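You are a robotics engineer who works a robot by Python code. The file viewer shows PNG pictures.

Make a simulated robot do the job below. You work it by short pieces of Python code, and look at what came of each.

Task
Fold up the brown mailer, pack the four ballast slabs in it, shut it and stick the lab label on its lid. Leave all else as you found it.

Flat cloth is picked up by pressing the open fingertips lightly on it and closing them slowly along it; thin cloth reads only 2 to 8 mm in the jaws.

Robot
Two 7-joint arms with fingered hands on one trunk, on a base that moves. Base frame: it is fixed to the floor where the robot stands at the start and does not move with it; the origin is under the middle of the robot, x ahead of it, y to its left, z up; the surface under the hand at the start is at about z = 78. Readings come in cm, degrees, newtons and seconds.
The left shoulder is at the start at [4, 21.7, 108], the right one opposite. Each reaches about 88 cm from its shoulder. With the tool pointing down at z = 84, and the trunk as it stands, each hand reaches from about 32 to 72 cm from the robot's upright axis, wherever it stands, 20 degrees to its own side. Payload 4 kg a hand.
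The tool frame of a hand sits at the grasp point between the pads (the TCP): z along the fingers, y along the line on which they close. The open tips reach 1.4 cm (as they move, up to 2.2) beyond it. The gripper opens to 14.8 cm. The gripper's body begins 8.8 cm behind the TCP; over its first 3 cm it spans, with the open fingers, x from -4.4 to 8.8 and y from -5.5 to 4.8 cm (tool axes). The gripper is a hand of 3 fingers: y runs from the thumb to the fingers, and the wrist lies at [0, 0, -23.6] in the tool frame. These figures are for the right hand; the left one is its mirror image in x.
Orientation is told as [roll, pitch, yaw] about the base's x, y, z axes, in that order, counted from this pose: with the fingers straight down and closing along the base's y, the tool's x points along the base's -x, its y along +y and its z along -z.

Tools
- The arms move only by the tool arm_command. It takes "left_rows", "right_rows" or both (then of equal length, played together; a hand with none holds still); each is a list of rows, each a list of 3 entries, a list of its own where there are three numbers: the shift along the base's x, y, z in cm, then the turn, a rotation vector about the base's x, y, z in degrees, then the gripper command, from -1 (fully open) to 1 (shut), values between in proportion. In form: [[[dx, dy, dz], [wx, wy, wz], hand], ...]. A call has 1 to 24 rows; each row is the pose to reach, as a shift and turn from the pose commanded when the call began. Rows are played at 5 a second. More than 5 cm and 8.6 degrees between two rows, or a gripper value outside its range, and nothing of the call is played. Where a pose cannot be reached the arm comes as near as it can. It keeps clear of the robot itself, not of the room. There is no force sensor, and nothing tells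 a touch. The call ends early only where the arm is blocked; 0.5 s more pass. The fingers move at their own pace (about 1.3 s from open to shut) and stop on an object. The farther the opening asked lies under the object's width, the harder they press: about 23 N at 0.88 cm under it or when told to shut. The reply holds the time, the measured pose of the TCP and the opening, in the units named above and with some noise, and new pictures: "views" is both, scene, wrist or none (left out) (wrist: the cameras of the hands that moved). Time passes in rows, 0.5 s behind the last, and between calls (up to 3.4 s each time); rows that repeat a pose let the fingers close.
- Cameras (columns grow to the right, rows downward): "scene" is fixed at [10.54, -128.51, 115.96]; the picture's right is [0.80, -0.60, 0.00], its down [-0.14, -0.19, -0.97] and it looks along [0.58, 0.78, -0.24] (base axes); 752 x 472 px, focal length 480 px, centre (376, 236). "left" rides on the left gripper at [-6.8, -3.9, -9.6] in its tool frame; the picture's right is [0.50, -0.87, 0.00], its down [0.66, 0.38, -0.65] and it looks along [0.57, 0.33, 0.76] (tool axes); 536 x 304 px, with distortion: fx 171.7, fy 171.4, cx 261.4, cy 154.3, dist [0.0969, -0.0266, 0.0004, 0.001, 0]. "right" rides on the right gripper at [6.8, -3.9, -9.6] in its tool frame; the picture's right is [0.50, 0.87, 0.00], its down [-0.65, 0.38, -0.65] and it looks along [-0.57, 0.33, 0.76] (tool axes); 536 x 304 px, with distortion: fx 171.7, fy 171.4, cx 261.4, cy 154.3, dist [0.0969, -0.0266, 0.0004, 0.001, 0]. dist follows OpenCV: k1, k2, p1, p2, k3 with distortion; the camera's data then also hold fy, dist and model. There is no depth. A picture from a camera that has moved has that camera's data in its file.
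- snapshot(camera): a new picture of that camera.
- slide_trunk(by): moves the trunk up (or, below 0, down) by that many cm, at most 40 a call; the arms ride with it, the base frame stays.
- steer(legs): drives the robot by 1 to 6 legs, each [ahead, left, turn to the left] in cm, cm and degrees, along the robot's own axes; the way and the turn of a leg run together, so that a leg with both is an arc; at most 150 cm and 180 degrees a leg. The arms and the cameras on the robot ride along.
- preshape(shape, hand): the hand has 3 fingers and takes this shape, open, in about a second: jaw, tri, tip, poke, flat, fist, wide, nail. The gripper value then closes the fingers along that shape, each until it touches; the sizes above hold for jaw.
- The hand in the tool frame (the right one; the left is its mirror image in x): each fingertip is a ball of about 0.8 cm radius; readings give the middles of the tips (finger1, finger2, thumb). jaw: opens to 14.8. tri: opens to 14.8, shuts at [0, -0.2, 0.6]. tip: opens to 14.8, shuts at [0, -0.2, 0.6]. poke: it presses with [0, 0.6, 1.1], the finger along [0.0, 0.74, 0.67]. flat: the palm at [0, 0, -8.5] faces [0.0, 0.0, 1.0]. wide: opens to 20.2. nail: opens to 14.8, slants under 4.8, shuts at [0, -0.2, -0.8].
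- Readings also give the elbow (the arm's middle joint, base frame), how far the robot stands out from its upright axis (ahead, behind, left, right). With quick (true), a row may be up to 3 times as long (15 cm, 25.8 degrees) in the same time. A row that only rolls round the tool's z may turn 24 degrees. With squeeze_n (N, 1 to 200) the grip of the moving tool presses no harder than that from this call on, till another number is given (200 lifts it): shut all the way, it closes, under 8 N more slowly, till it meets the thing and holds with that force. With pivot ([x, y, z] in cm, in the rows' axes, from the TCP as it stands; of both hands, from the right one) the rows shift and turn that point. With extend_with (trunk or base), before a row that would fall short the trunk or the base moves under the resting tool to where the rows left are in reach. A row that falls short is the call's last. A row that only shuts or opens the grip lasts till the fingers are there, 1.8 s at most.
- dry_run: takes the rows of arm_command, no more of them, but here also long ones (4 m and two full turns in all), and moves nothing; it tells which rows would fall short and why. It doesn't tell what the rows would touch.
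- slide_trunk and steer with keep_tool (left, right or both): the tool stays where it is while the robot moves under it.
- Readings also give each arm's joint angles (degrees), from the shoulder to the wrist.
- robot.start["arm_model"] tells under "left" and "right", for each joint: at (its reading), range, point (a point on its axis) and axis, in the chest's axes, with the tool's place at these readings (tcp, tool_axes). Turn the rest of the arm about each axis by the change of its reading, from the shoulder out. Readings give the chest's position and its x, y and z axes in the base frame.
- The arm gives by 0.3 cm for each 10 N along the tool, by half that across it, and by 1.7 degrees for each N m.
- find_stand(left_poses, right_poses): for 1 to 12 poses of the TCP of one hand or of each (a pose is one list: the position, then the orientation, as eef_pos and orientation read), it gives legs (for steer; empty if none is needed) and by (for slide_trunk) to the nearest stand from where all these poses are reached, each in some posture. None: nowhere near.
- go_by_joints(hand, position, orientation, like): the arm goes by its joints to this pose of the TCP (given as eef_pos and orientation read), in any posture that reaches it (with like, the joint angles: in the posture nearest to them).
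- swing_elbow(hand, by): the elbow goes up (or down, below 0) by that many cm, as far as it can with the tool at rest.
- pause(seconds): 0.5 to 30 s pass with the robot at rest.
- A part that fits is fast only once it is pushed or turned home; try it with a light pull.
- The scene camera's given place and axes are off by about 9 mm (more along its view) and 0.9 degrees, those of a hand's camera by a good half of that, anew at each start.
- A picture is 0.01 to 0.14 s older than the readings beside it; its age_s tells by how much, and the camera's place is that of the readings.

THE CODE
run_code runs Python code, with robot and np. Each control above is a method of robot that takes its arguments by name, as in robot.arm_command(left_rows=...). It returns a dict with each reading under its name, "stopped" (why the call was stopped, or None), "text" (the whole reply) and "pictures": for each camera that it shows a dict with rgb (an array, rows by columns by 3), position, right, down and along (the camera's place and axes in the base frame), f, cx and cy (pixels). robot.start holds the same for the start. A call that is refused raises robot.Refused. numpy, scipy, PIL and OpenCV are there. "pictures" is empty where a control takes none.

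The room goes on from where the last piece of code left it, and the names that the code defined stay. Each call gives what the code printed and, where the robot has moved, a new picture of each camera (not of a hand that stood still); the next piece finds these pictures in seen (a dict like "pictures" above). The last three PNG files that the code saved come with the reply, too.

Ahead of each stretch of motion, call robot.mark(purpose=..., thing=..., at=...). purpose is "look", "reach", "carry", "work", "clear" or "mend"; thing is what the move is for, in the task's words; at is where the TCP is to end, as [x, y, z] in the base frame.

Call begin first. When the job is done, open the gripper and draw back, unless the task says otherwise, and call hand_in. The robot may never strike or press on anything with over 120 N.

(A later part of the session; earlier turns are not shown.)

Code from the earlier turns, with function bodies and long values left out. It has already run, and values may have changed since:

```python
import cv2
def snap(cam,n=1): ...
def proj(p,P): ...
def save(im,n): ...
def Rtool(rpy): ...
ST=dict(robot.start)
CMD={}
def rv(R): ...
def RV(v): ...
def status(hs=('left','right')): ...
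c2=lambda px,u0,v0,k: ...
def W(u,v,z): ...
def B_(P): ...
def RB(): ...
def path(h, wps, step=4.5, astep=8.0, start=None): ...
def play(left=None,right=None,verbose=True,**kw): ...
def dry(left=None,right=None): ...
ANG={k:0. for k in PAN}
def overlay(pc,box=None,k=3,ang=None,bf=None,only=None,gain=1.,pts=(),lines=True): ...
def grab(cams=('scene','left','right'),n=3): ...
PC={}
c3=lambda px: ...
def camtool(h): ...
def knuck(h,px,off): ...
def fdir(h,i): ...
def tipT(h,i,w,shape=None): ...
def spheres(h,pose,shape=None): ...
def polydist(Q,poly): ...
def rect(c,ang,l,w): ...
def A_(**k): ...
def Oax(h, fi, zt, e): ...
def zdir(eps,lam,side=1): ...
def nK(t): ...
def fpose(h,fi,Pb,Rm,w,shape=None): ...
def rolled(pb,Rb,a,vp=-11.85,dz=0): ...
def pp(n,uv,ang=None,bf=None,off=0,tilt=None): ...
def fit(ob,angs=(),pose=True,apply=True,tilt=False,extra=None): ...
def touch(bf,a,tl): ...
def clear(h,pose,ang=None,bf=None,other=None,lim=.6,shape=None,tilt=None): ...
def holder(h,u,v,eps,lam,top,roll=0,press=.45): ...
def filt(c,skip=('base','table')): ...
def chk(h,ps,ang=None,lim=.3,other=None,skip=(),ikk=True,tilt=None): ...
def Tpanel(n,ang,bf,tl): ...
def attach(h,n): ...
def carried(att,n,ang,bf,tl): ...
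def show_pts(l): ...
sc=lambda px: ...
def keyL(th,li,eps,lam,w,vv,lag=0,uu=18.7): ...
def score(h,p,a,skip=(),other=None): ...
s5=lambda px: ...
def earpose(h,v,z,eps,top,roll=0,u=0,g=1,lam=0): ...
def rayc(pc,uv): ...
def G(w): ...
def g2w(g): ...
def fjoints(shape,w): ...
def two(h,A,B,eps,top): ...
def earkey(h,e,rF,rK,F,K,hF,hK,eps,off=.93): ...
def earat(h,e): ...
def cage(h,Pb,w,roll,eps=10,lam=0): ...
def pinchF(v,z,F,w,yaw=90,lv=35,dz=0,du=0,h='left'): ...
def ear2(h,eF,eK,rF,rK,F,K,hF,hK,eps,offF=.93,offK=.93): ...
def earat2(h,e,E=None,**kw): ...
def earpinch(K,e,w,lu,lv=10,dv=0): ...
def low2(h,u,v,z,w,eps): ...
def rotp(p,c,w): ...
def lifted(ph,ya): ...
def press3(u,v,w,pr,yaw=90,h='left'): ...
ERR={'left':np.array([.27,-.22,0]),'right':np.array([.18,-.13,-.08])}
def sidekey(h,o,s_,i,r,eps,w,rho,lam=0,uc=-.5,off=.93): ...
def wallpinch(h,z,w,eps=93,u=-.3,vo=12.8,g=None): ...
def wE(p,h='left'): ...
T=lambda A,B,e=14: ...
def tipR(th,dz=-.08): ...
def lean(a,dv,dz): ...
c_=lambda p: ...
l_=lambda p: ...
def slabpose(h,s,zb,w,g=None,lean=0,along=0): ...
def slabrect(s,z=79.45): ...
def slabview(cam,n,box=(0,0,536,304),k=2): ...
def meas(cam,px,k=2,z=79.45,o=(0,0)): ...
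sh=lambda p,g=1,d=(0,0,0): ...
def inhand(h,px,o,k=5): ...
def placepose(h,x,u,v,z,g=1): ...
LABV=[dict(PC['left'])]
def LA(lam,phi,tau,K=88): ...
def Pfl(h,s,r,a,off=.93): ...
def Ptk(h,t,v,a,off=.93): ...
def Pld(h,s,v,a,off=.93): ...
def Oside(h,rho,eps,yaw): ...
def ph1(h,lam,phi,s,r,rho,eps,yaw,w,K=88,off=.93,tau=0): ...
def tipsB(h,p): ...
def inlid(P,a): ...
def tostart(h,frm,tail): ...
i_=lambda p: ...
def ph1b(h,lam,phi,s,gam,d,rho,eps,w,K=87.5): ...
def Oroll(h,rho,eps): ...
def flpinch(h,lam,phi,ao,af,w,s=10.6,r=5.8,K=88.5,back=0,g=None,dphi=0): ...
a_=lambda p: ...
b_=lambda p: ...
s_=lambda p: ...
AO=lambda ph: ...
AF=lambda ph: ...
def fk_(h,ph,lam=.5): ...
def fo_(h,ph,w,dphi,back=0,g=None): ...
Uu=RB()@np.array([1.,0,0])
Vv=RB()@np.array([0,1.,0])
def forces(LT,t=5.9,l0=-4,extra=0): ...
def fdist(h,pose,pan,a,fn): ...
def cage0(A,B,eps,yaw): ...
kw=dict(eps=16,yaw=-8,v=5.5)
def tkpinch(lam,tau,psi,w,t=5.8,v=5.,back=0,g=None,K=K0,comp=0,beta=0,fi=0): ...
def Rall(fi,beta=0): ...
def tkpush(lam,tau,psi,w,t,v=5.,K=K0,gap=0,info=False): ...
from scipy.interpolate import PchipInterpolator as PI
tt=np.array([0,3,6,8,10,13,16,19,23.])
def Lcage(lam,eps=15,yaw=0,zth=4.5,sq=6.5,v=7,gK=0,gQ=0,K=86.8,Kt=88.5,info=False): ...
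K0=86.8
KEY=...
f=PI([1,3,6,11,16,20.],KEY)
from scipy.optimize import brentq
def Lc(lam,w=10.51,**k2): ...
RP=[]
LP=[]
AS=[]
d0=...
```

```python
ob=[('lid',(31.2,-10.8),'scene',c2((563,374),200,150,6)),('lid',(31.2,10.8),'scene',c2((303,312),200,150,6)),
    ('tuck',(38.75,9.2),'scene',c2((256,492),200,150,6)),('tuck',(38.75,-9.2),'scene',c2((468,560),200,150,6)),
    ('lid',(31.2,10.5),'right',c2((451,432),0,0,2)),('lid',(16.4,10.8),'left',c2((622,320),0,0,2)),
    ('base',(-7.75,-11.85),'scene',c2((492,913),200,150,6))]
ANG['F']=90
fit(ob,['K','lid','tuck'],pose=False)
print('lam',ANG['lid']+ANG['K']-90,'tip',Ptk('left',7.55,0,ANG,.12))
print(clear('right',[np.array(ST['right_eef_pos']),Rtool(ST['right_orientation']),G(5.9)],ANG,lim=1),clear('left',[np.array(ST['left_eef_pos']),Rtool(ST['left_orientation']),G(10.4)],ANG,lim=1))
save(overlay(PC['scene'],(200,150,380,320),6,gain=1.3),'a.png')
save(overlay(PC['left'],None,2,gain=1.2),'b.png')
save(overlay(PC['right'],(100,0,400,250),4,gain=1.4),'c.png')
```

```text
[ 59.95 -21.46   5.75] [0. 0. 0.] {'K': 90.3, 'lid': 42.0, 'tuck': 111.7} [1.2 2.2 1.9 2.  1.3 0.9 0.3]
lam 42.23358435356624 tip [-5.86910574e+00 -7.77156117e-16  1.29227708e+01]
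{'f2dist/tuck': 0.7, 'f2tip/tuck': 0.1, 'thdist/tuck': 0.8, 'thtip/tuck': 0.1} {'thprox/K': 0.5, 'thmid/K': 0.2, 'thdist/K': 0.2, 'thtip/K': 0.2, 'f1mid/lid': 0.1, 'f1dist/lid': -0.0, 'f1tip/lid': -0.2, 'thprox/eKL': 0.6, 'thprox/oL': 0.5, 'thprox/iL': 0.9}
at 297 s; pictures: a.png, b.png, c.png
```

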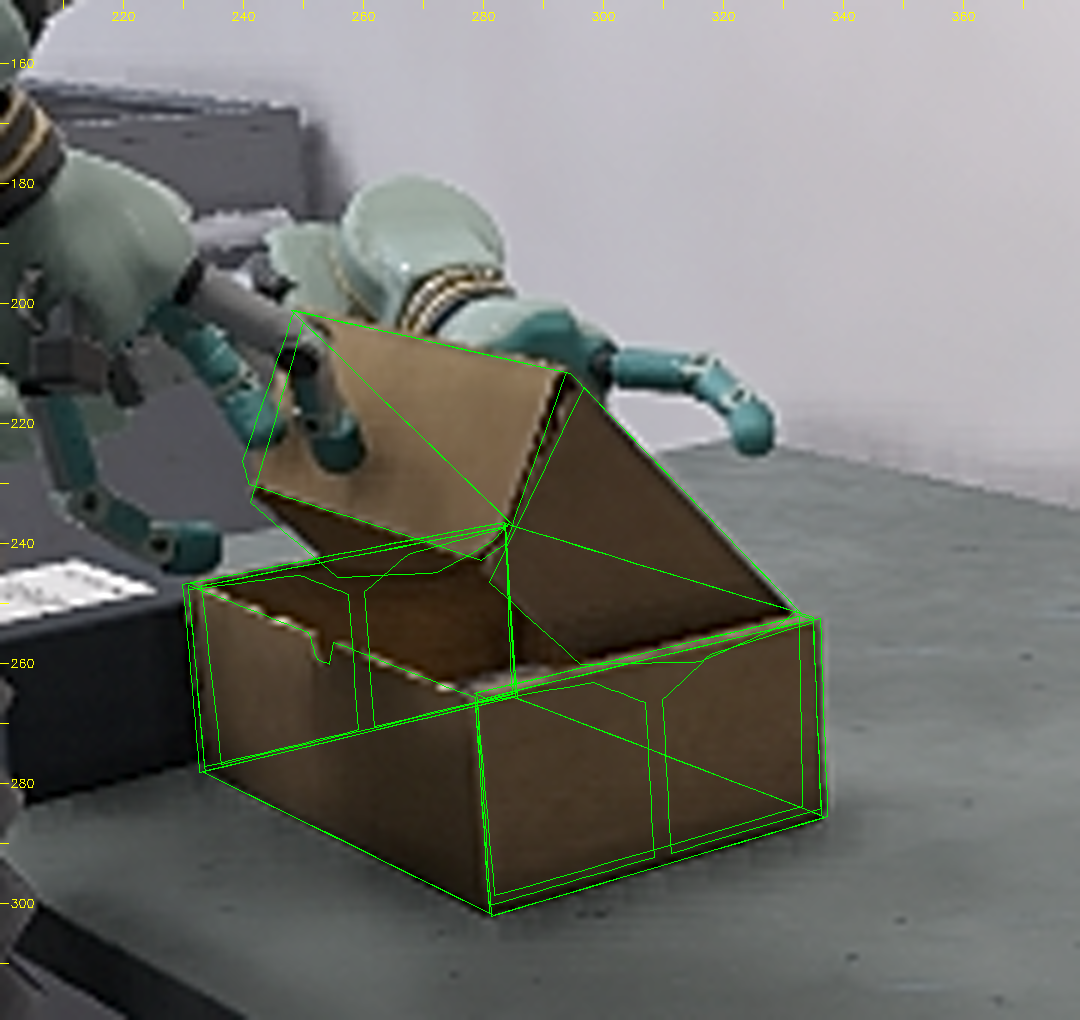

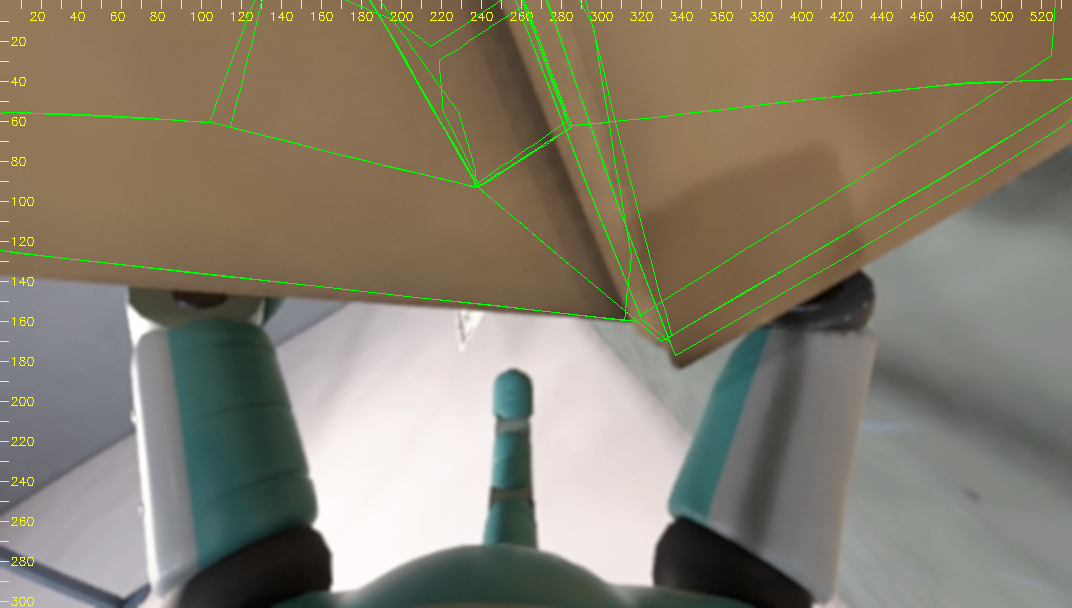

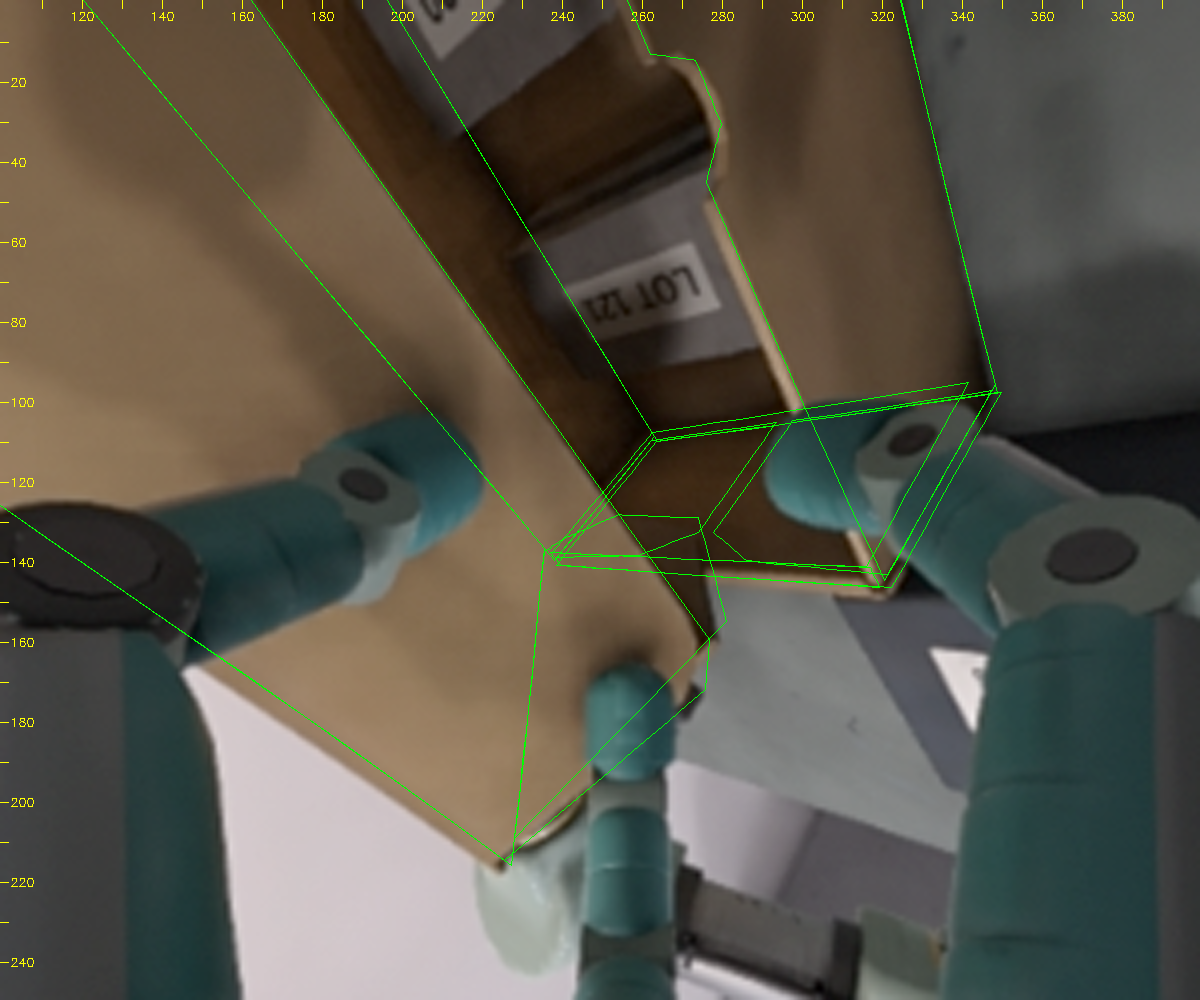

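```python
K0=90.3
ERR['right']=np.array([.45,-.12,-.2]);ERR['left']=np.array([.28,-.28,-.15])
print(inlid(tipsB('right',[np.array(ST['right_eef_pos']),Rtool(ST['right_orientation']),G(5.9)])[1],ANG))
KEY=np.array([(42.2,111.7,37,6,5.3),(50,110.5,34,6,5.0),(58,109.5,30.5,6,4.65),(66,108.5,27,6,4.25)])
f=PI([0,3,6,9.],KEY)
p0,_=tkpush(*KEY[0],K=K0);dR=CMD['right'][0]-wE(p0,'right')[0];print('dR',RB().T@dR)
l0=Lc(42.2,K=K0,gQ=-.25);dL=CMD['left'][0]-wE(l0)[0];print('dL',RB().T@dL,rv(CMD['left'][1]@l0[1].T))
RP=[];LP=[];AS=[]
for i in range(1,10):
    l,t,s,w,t2=f(i);p,a=tkpush(l,t,s,w,t2,K=K0);p=wE(p,'right');p[0]=p[0]+dR;RP.append(p);AS.append(a)
    p=wE(Lc(l+i/9*1.,K=K0,gQ=-.25));p[2]=CMD['left'][2];LP.append(p)
chk('left',LP,AS,lim=.5,skip=('/K','/lid','eKL','th'),other=RP);chk('right',RP,AS,lim=.7,skip=('tuck',))
print([Ptk('left',7.55,0,a,.12).round(1).tolist() for a in AS])
```

```text
[[14.04655486  5.43994046  8.20188   ]]
dR [-0.11896129 -0.03966323 -0.0814872 ]
dL [ 0.07648007 -0.00722902 -0.05004287] [-0.00440218  0.06046851  0.01400223]
last q [ 55.2  30.6 -48.1  82.  -85.8  80.   81. ]
last q [ 107.8    1.6 -102.3  130.  -138.   104.6  157.3]
[[-6.1, -0.0, 12.3], [-6.3, 0.0, 11.7], [-6.5, 0.0, 11.1], [-6.6, 0.0, 10.5], [-6.8, -0.0, 9.8], [-6.9, -0.0, 9.1], [-6.9, -0.0, 8.5], [-6.9, 0.0, 7.8], [-6.9, -0.0, 7.1]]
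at 297 s; pictures: none, as the robot has not moved
```

```python
robot.mark(purpose='work',thing='lid of the mailer',at=[float(x) for x in RP[-1][0]])
play(left=LP,right=RP)
grab()
ANG.update(AS[-1])
save(overlay(PC['scene'],(200,150,380,320),6,gain=1.3),'a.png')
save(overlay(PC['right'],(100,0,400,250),4,gain=1.4,lines=False),'b.png')
save(overlay(PC['right'],(100,0,400,250),4,gain=1.4),'c.png')
```

```text
left pos [67.06, -16.63, 88.59] err [-0.14  0.22  0.3 ] rerr [-0.   0.4  0.2] w 10.44 q [55.3, 31.5, -47.9, 84.1, -85.6, 79.5, 82.8] tips [[-5.2, 3.14, 0.7], [5.2, 2.88, 0.62], [0.0, -5.99, 0.6]]
right pos [50.2, -17.45, 88.07] err [-0.26  0.15  0.11] rerr [ 0.3  0.1 -0.5] w 6.04 q [108.8, 1.0, -101.4, 131.0, -137.2, 105.2, 158.7] tips [[3.32, 1.92, 0.63], [-3.28, 1.9, 0.55], [0.04, -3.89, 0.64]]
t 299.1 stopped None chest [14.51, -24.67, 107.38]
at 299 s; pictures: scene, right, left, a.png, b.png, c.png
```

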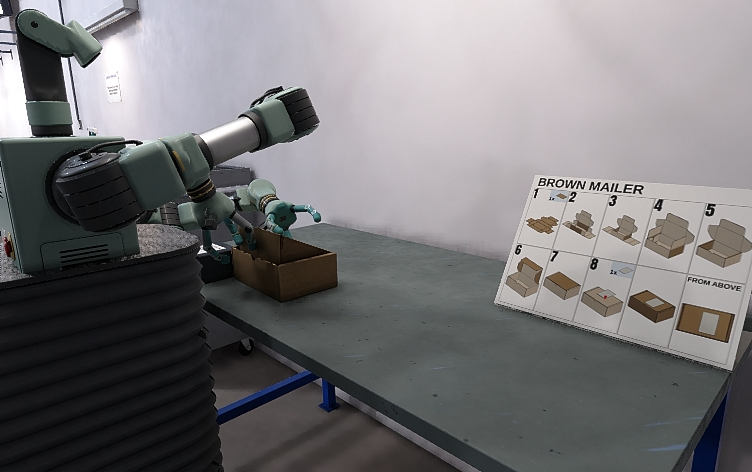

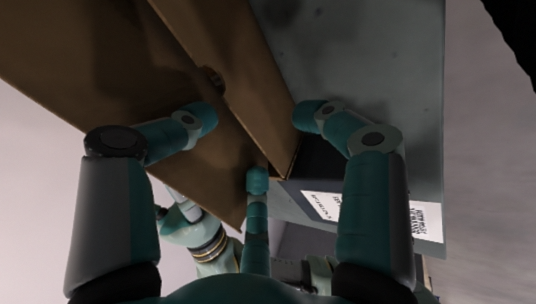

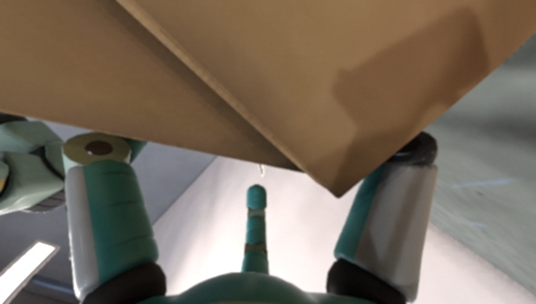

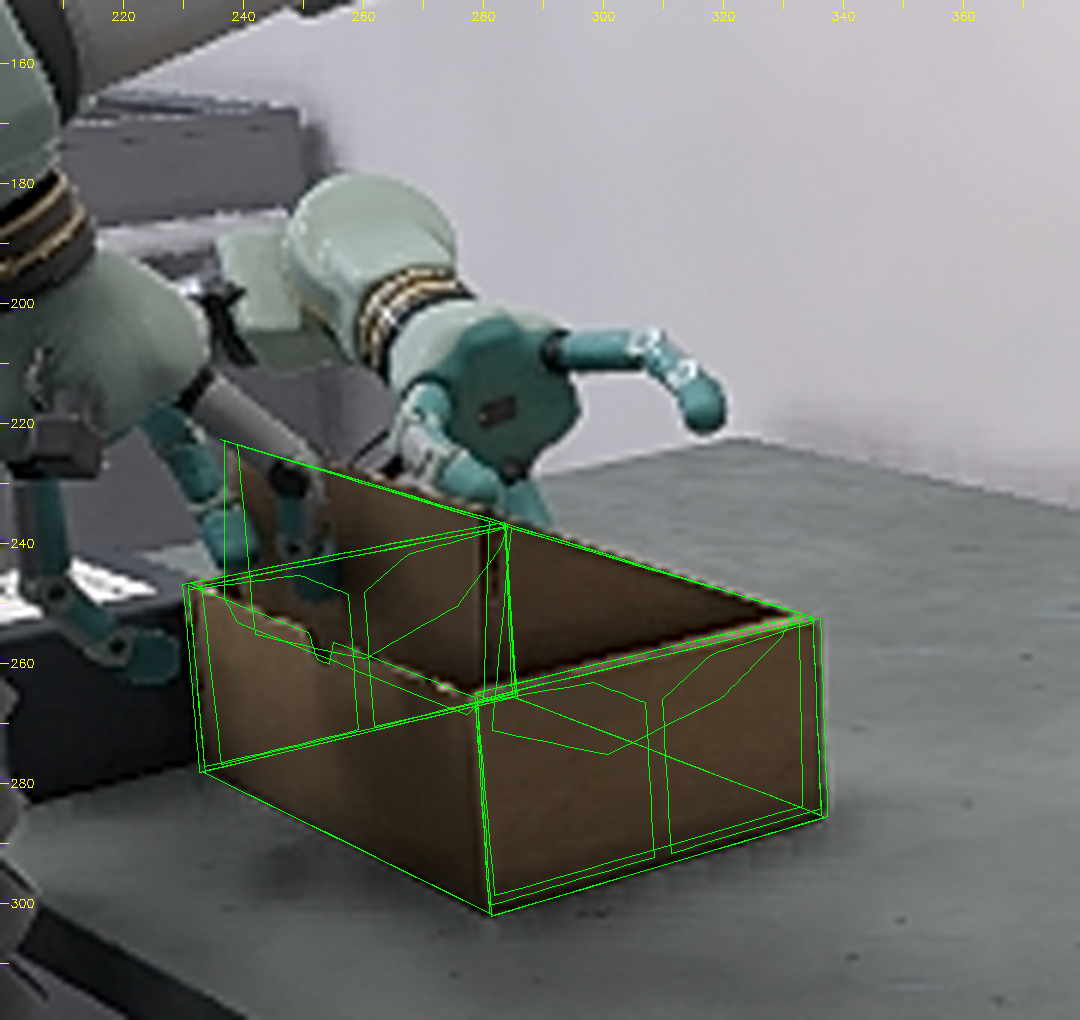

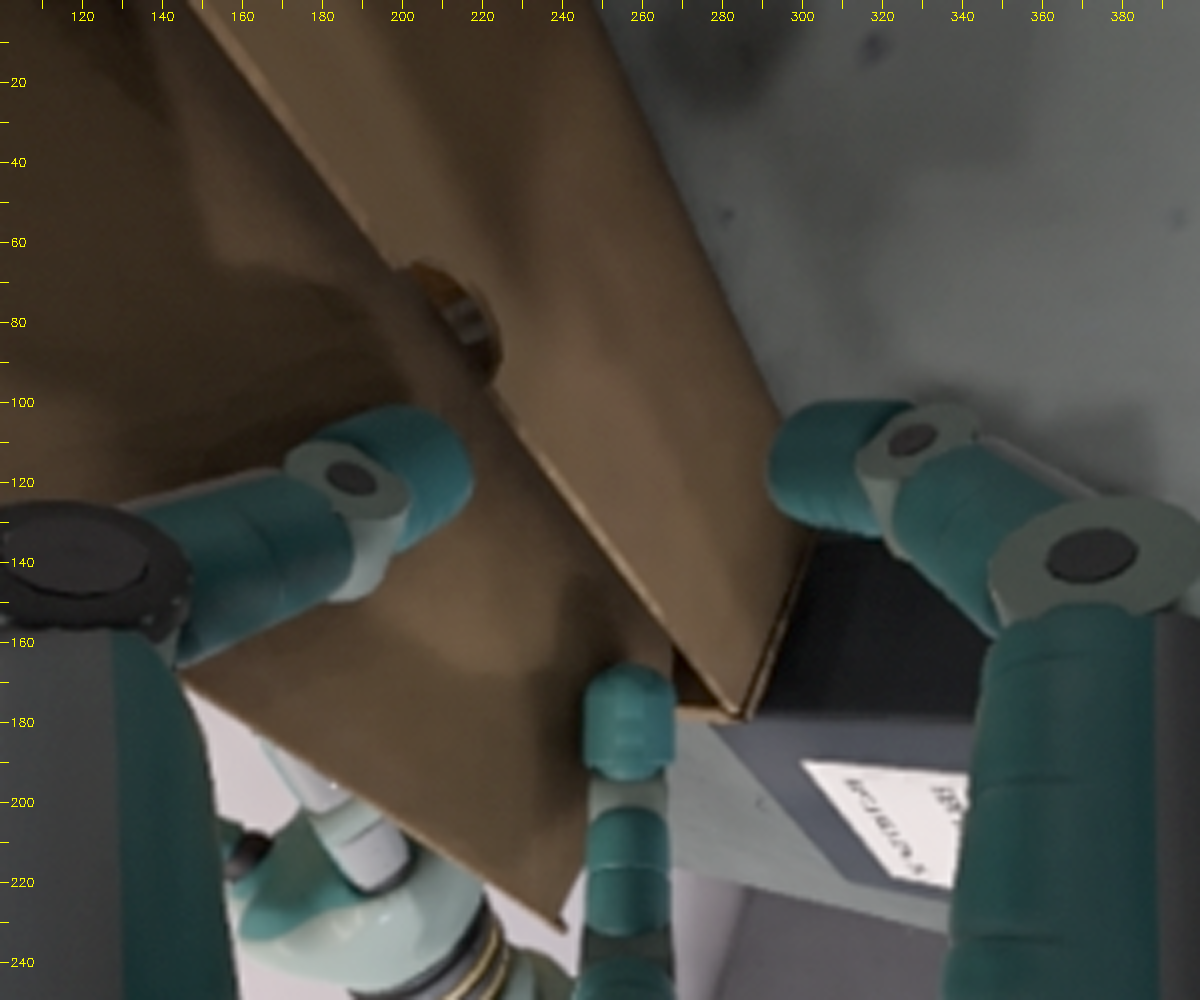

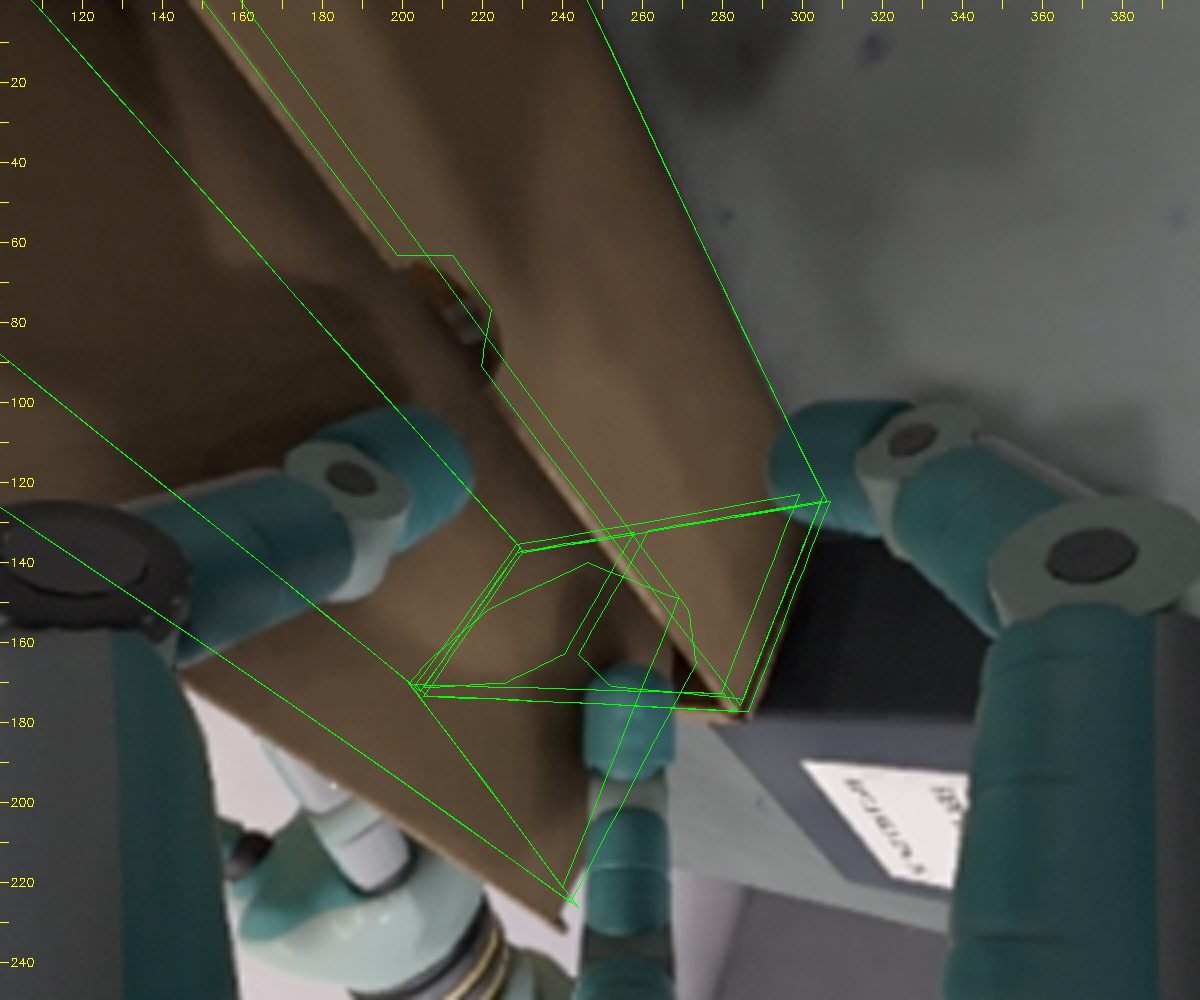

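```python
def Rpair(u,v,z,psi=27,w=6):
    s=np.radians(psi);Rm=Oax('right',0,[np.sin(s),0,-np.cos(s)],[-np.cos(s),0,-np.sin(s)]);mid=(tipT('right',1,w)+tipT('right',2,w))/2
    return [W(u,v,z)-Rm@mid,Rm,G(w)]
ERR['right']=np.array([.28,-.15,-.12]);ERR['left']=np.array([.2,-.25,-.25])
print(tipsB('right',[np.array(ST['right_eef_pos']),Rtool(ST['right_orientation']),G(6)]).round(2))
lams=[69.5,72,75,78,81,84,86.5,88.5,90,91,91.5,91.5,91.5]
RK=[(-7.6,5,10.2,27),(-8.2,4.8,10.4,27),(-8.8,4.2,10.9,26),(-9.1,3.2,11.5,25),(-9.1,2,12,24),(-8.7,.8,12.2,23),(-7.7,-.3,12.1,22),(-6.5,-1,11.6,22),(-5.7,-1.3,10.8,22),(-5.5,-1.3,10,22),(-5.5,-1.3,9.4,22),(-5.5,-1.3,9.05,22),(-5.5,-1.3,8.85,22)]
RP=[wE(Rpair(*k),'right') for k in RK];LP=[];AS=[]
for l in lams:
    p=wE(Lc(l,K=89.5,gQ=-.2));p[2]=CMD['left'][2];LP.append(p)
    l2=l-2;AS.append(LA(l2,100,min(106,90+(90-l2)*.62),89.5))
print(tipsB('left',LP[-1]).round(1))
chk('left',LP,AS,lim=.5,skip=('f1tip/lid','f1dist/lid','f1mid/lid','thtip','thdist','thmid'),other=RP);chk('right',RP,AS,lim=.5)
```

```text
[[-12.42   5.     7.71]
 [ -7.31   8.24  10.31]
 [ -7.36   1.66  10.28]]
[[ 0.1  4.   8.7]
 [ 8.8  1.8 14.2]
 [ 9.5  5.2  4.3]]
0 {'thprox/K': 0.3, 'thprox/eKL': 0.3, 'thprox/oL': 0.2} 
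1 {'thprox/K': 0.2, 'thprox/eKL': 0.2, 'thprox/oL': 0.1} 
2 {'thprox/K': 0.2, 'thprox/eKL': 0.2, 'thprox/oL': 0.1, 'thprox/sL': 0.5} 
3 {'thprox/K': 0.2, 'thprox/eKL': 0.2, 'thprox/oL': 0.1, 'thprox/sL': 0.5} 
4 {'thprox/K': 0.2, 'thprox/eKL': 0.2, 'thprox/oL': 0.0, 'thprox/sL': 0.4} 
5 {'thprox/K': 0.1, 'thprox/eKL': 0.1, 'thprox/oL': 0.0, 'thprox/sL': 0.4} 
6 {'thprox/K': 0.1, 'thprox/eKL': 0.1, 'thprox/oL': -0.0, 'thprox/sL': 0.4} 
7 {'thprox/K': 0.1, 'thprox/eKL': 0.1, 'thprox/oL': -0.0, 'thprox/sL': 0.4} 
8 {'thprox/K': 0.1, 'thprox/eKL': 0.1, 'thprox/oL': -0.0, 'thprox/sL': 0.4} 
9 {'thprox/K': 0.1, 'thprox/eKL': 0.1, 'thprox/oL': -0.0, 'thprox/sL': 0.4} 
10 {'thprox/K': 0.1, 'thprox/eKL': 0.1, 'thprox/oL': -0.0, 'thprox/sL': 0.4} 
11 {'thprox/K': 0.1, 'thprox/eKL': 0.1, 'thprox/oL': -0.0, 'thprox/sL': 0.4} 
12 {'thprox/K': 0.1, 'thprox/eKL': 0.1, 'thprox/oL': -0.0, 'thprox/sL': 0.4} 
last q [ 50.9  32.9 -46.1  88.8 -86.8  75.   65.7]
0 {'f2mid/tuck': 0.0, 'f2dist/tuck': -0.1, 'f2tip/tuck': -0.3, 'thmid/tuck': 0.0, 'thdist/tuck': -0.1, 'thtip/tuck': -0.3} 
1 {'f2dist/tuck': 0.4, 'f2tip/tuck': 0.2, 'thdist/tuck': 0.4, 'thtip/tuck': 0.2} 
9 {'f2tip/lid': 0.3, 'thtip/lid': 0.3} 
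10 {'f2tip/lid': -0.2, 'thtip/lid': -0.2} 
11 {'f2dist/lid': 0.3, 'f2tip/lid': -0.6, 'thdist/lid': 0.3, 'thtip/lid': -0.6} 
12 {'f2dist/lid': 0.1, 'f2tip/lid': -0.8, 'thdist/lid': 0.1, 'thtip/lid': -0.8} 
last q [ 105.9   15.  -103.9  133.5 -135.8   99.8  149.7]
at 299 s; pictures: none, as the robot has not moved
```

```python
LP=[]
for i,l in enumerate(lams):
    p=wE(Lc(l,K=89.5,gQ=-.2,gK=min(.45,.1*i)));p[2]=CMD['left'][2];LP.append(p)
RK[0]=(-7.75,5,10.25,27);RK[1]=(-8.35,4.8,10.45,27)
RP=[wE(Rpair(*k),'right') for k in RK]
for p in RP: p[2]=CMD['right'][2]
chk('left',LP,AS,lim=.3,skip=('f1tip/lid','f1dist/lid','f1mid/lid','thtip','thdist','thmid'),other=RP);dry(left=LP,right=RP)
robot.mark(purpose='work',thing='lid of the mailer',at=[float(x) for x in RP[-1][0]])
play(left=LP,right=RP)
grab()
ANG.update(LA(91.5,100,89,89.5))
save(overlay(PC['scene'],(200,150,380,320),6,gain=1.3,lines=False),'a.png')
save(overlay(PC['right'],None,2,gain=1.4,lines=False),'b.png')
save(overlay(PC['scene'],(200,150,380,320),6,gain=1.3),'c.png')
```

```text
0 {'thprox/K': 0.3, 'thprox/eKL': 0.3, 'thprox/oL': 0.2} 
1 {'thprox/oL': 0.2} 
2 {'thprox/oL': 0.3} 
last q [ 51.6  32.3 -46.4  87.1 -86.6  75.6  64.9]
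every row is in reach
left fingertips at the last pose, as now bent (base frame): [[59.9, -17.3, 87.0], [68.8, -18.5, 92.3], [69.2, -15.0, 82.5]]
right fingertips at the last pose, as now bent (base frame): [[49.5, -23.8, 84.9], [54.3, -20.0, 87.0], [55.1, -26.6, 87.0]]
left pos [65.85, -16.36, 87.5] err [-0.38  0.21  0.11] rerr [-0.1  0.3  0. ] w 10.34 q [50.9, 33.6, -46.0, 89.2, -86.2, 75.0, 65.8] tips [[-5.0, 2.96, 0.68], [5.2, 2.88, 0.62], [0.0, -5.99, 0.6]]
right pos [52.53, -23.58, 87.0] err [-0.38  0.07  0.33] rerr [ 0.2 -0.2  0. ] w 6.04 q [106.4, 14.1, -103.3, 134.4, -135.8, 100.5, 151.0] tips [[3.32, 1.92, 0.63], [-3.3, 1.92, 0.62], [-0.02, -3.86, 0.62]]
t 302.3 stopped None chest [14.44, -24.79, 107.55]
at 302 s; pictures: scene, right, left, a.png, b.png, c.png
```

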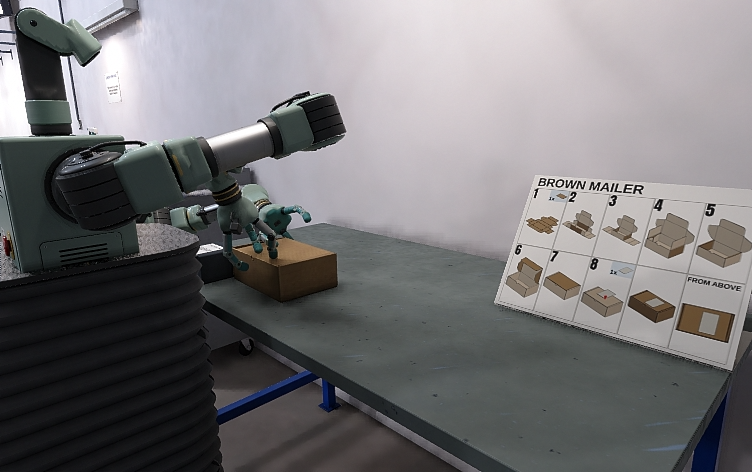

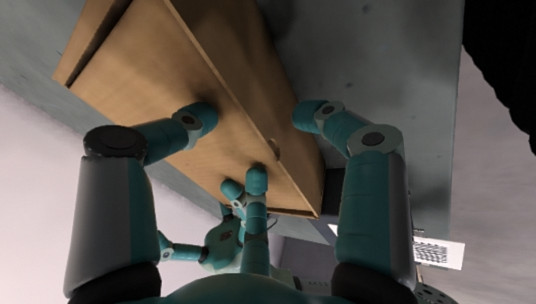

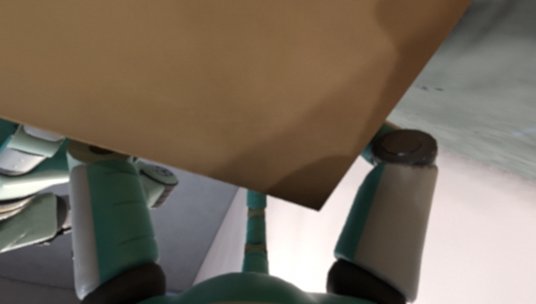

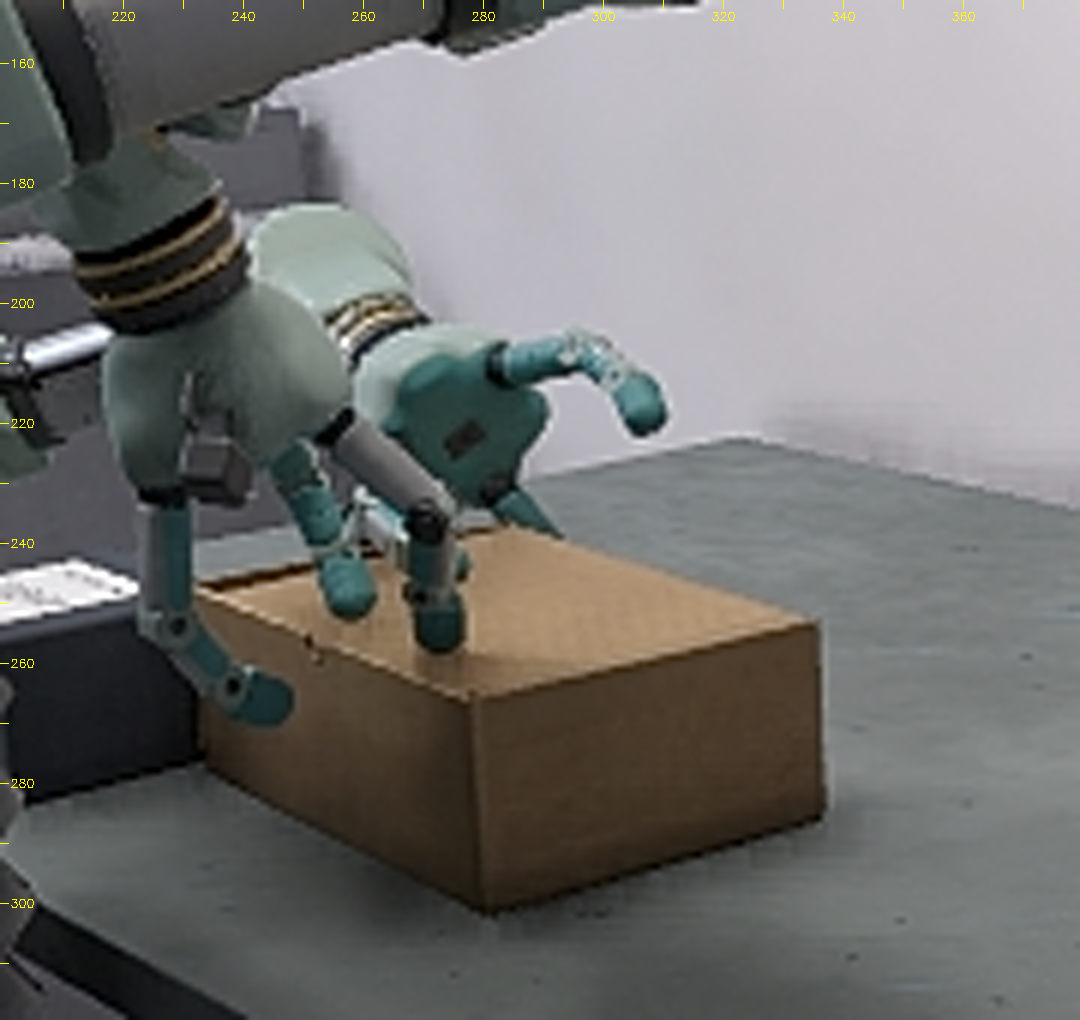

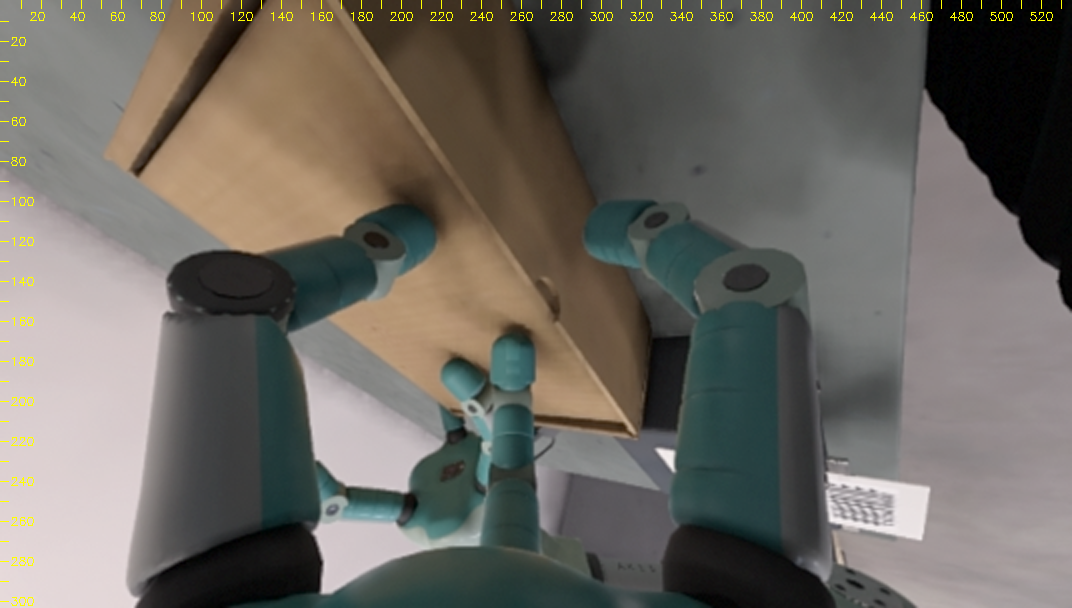

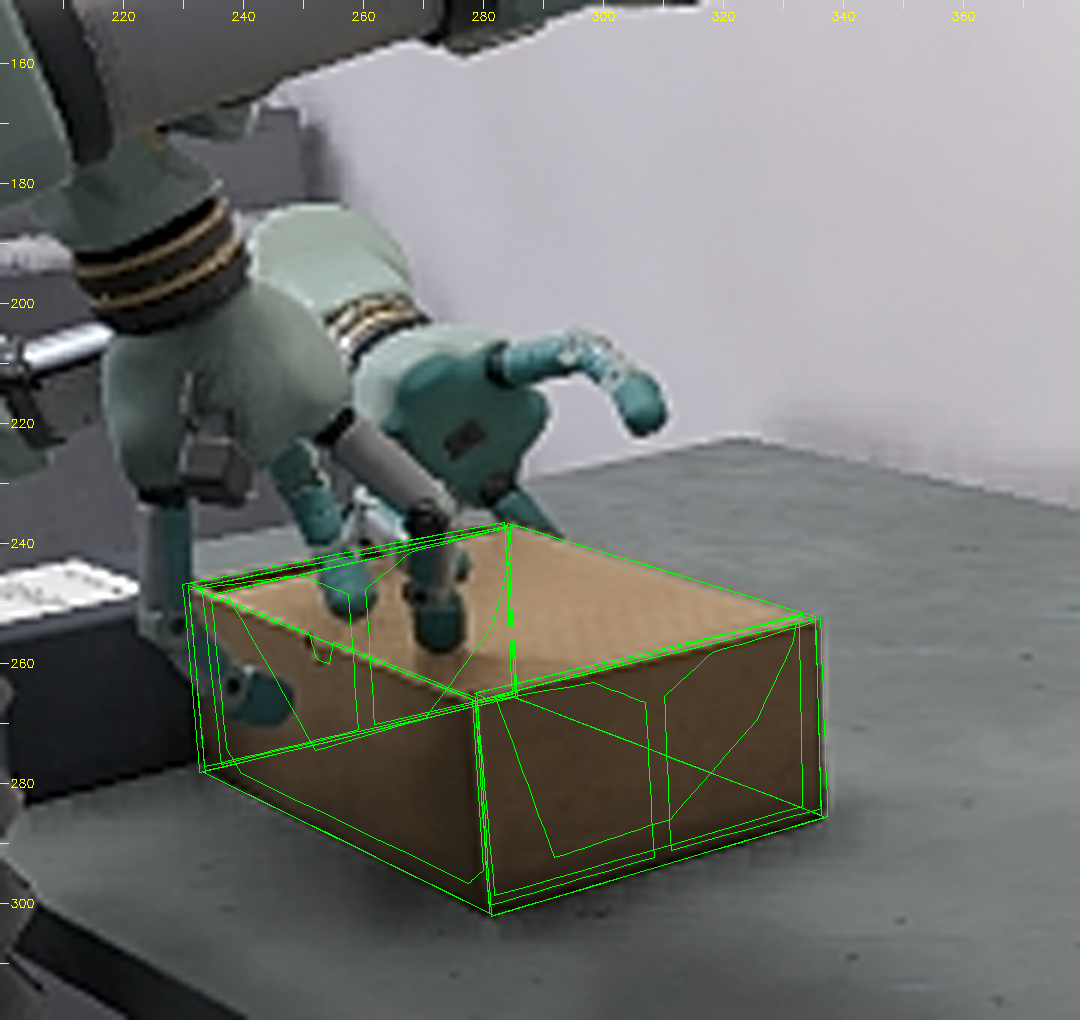

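```python
print(type(LABV), (list(LABV.keys()) if isinstance(LABV,dict) else len(LABV)))
items=list(LABV.values()) if isinstance(LABV,dict) else LABV
ims=[]
for pc in items+[PC['right']]:
    if not isinstance(pc,dict): print(type(pc));continue
    uv=proj(pc,np.array([[46,-3,84.]]))[0];print(np.round(pc['position'],1),uv.round(0))
    u0=int(np.clip(uv[0]-90,0,pc['rgb'].shape[1]-180));v0=int(np.clip(uv[1]-65,0,pc['rgb'].shape[0]-130))
    ims.append(overlay(pc,(u0,v0,u0+180,v0+130),4,lines=False,gain=1.3))
while len(ims)%2: ims.append(np.zeros_like(ims[0]))
save(np.vstack([np.hstack(ims[i:i+2]) for i in range(0,len(ims),2)]),'a.png')
# card: rectify the last two cells
pc=PC['scene'];src=np.float32([c2(p,480,160,4) for p in [(812,573),(1020,618),(993,731),(783,676)]]);dst=np.float32([(100,100),(100+237*3,100),(100+237*3,100+157*3),(100,100+157*3)])
save(cv2.warpPerspective(snap('scene',6)['rgb'],cv2.getPerspectiveTransform(src,dst),(920,680),flags=cv2.INTER_CUBIC),'b.png')
```

```text
<class 'list'> 3
[45.9 27.  95. ] [273. 252.]
[ 73.2   2.6 111.8] [214. 172.]
[ 76.9 -43.5 111.5] [167. 146.]
[ 45.5 -30.7  94.8] [375. 229.]
at 302 s; pictures: a.png, b.png
```

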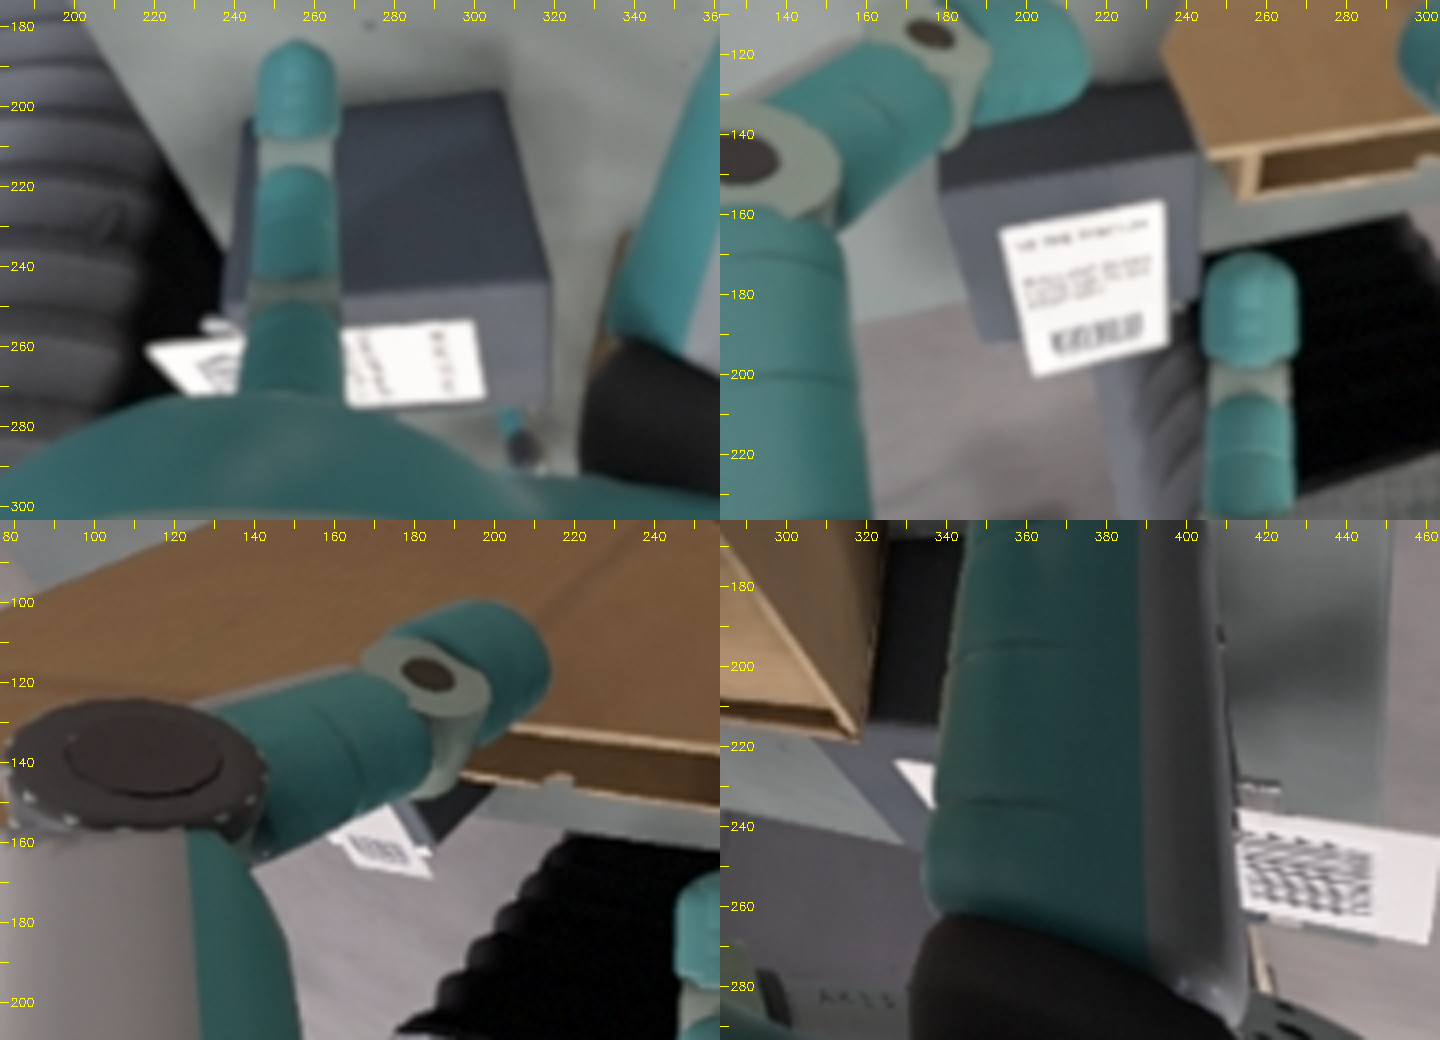

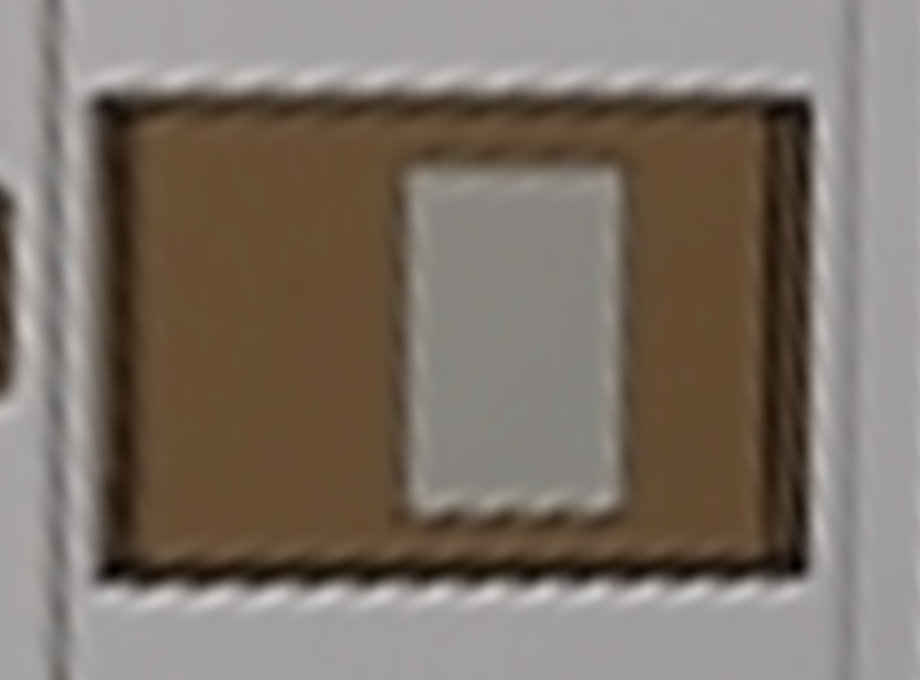

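```python
l=CMD['left'];r=CMD['right']
LP=path('left',[(l[0]+Uu*.5+Vv*1.+[0,0,1.8],None,None,.8)]);RP=path('right',[(r[0]-Uu*.4+[0,0,2.3],None,None,.8)])
robot.mark(purpose='clear',thing='lid of the mailer',at=[float(x) for x in RP[-1][0]])
play(left=LP,right=RP)
grab()
ANG.update(LA(90,100,90,89.5))
save(overlay(PC['scene'],(200,150,380,320),6,gain=1.3,lines=False),'a.png')
save(overlay(PC['right'],None,2,gain=1.4,lines=False),'b.png')
save(overlay(PC['left'],None,2,gain=1.3),'c.png')
print({k:v for k,v in ST.items() if 'stand' in k or 'base' in k or 'ahead' in k or 'trunk' in k})
```

```text
left pos [66.42, -15.21, 89.28] err [-0.2   0.32  0.09] rerr [-0.  -0.2  0.1] w 10.42 q [52.6, 34.0, -44.6, 88.5, -86.5, 77.5, 65.8] tips [[-5.28, 3.0, 0.65], [5.2, 2.88, 0.62], [0.0, -5.99, 0.6]]
right pos [52.35, -23.65, 89.26] err [-0.17  0.04  0.29] rerr [ 0.1 -0.   0. ] w 6.05 q [108.7, 14.7, -100.5, 134.7, -132.2, 101.7, 149.5] tips [[3.32, 1.92, 0.63], [-3.3, 1.92, 0.62], [-0.02, -3.86, 0.62]]
t 303.6 stopped None chest [14.52, -24.7, 107.47]
{'trunk travel left (down, up)': [-24.5, 26.1], 'stands out': [58.7, 27.6, 48.5, 35.2]}
at 304 s; pictures: scene, right, left, a.png, b.png, c.png
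```

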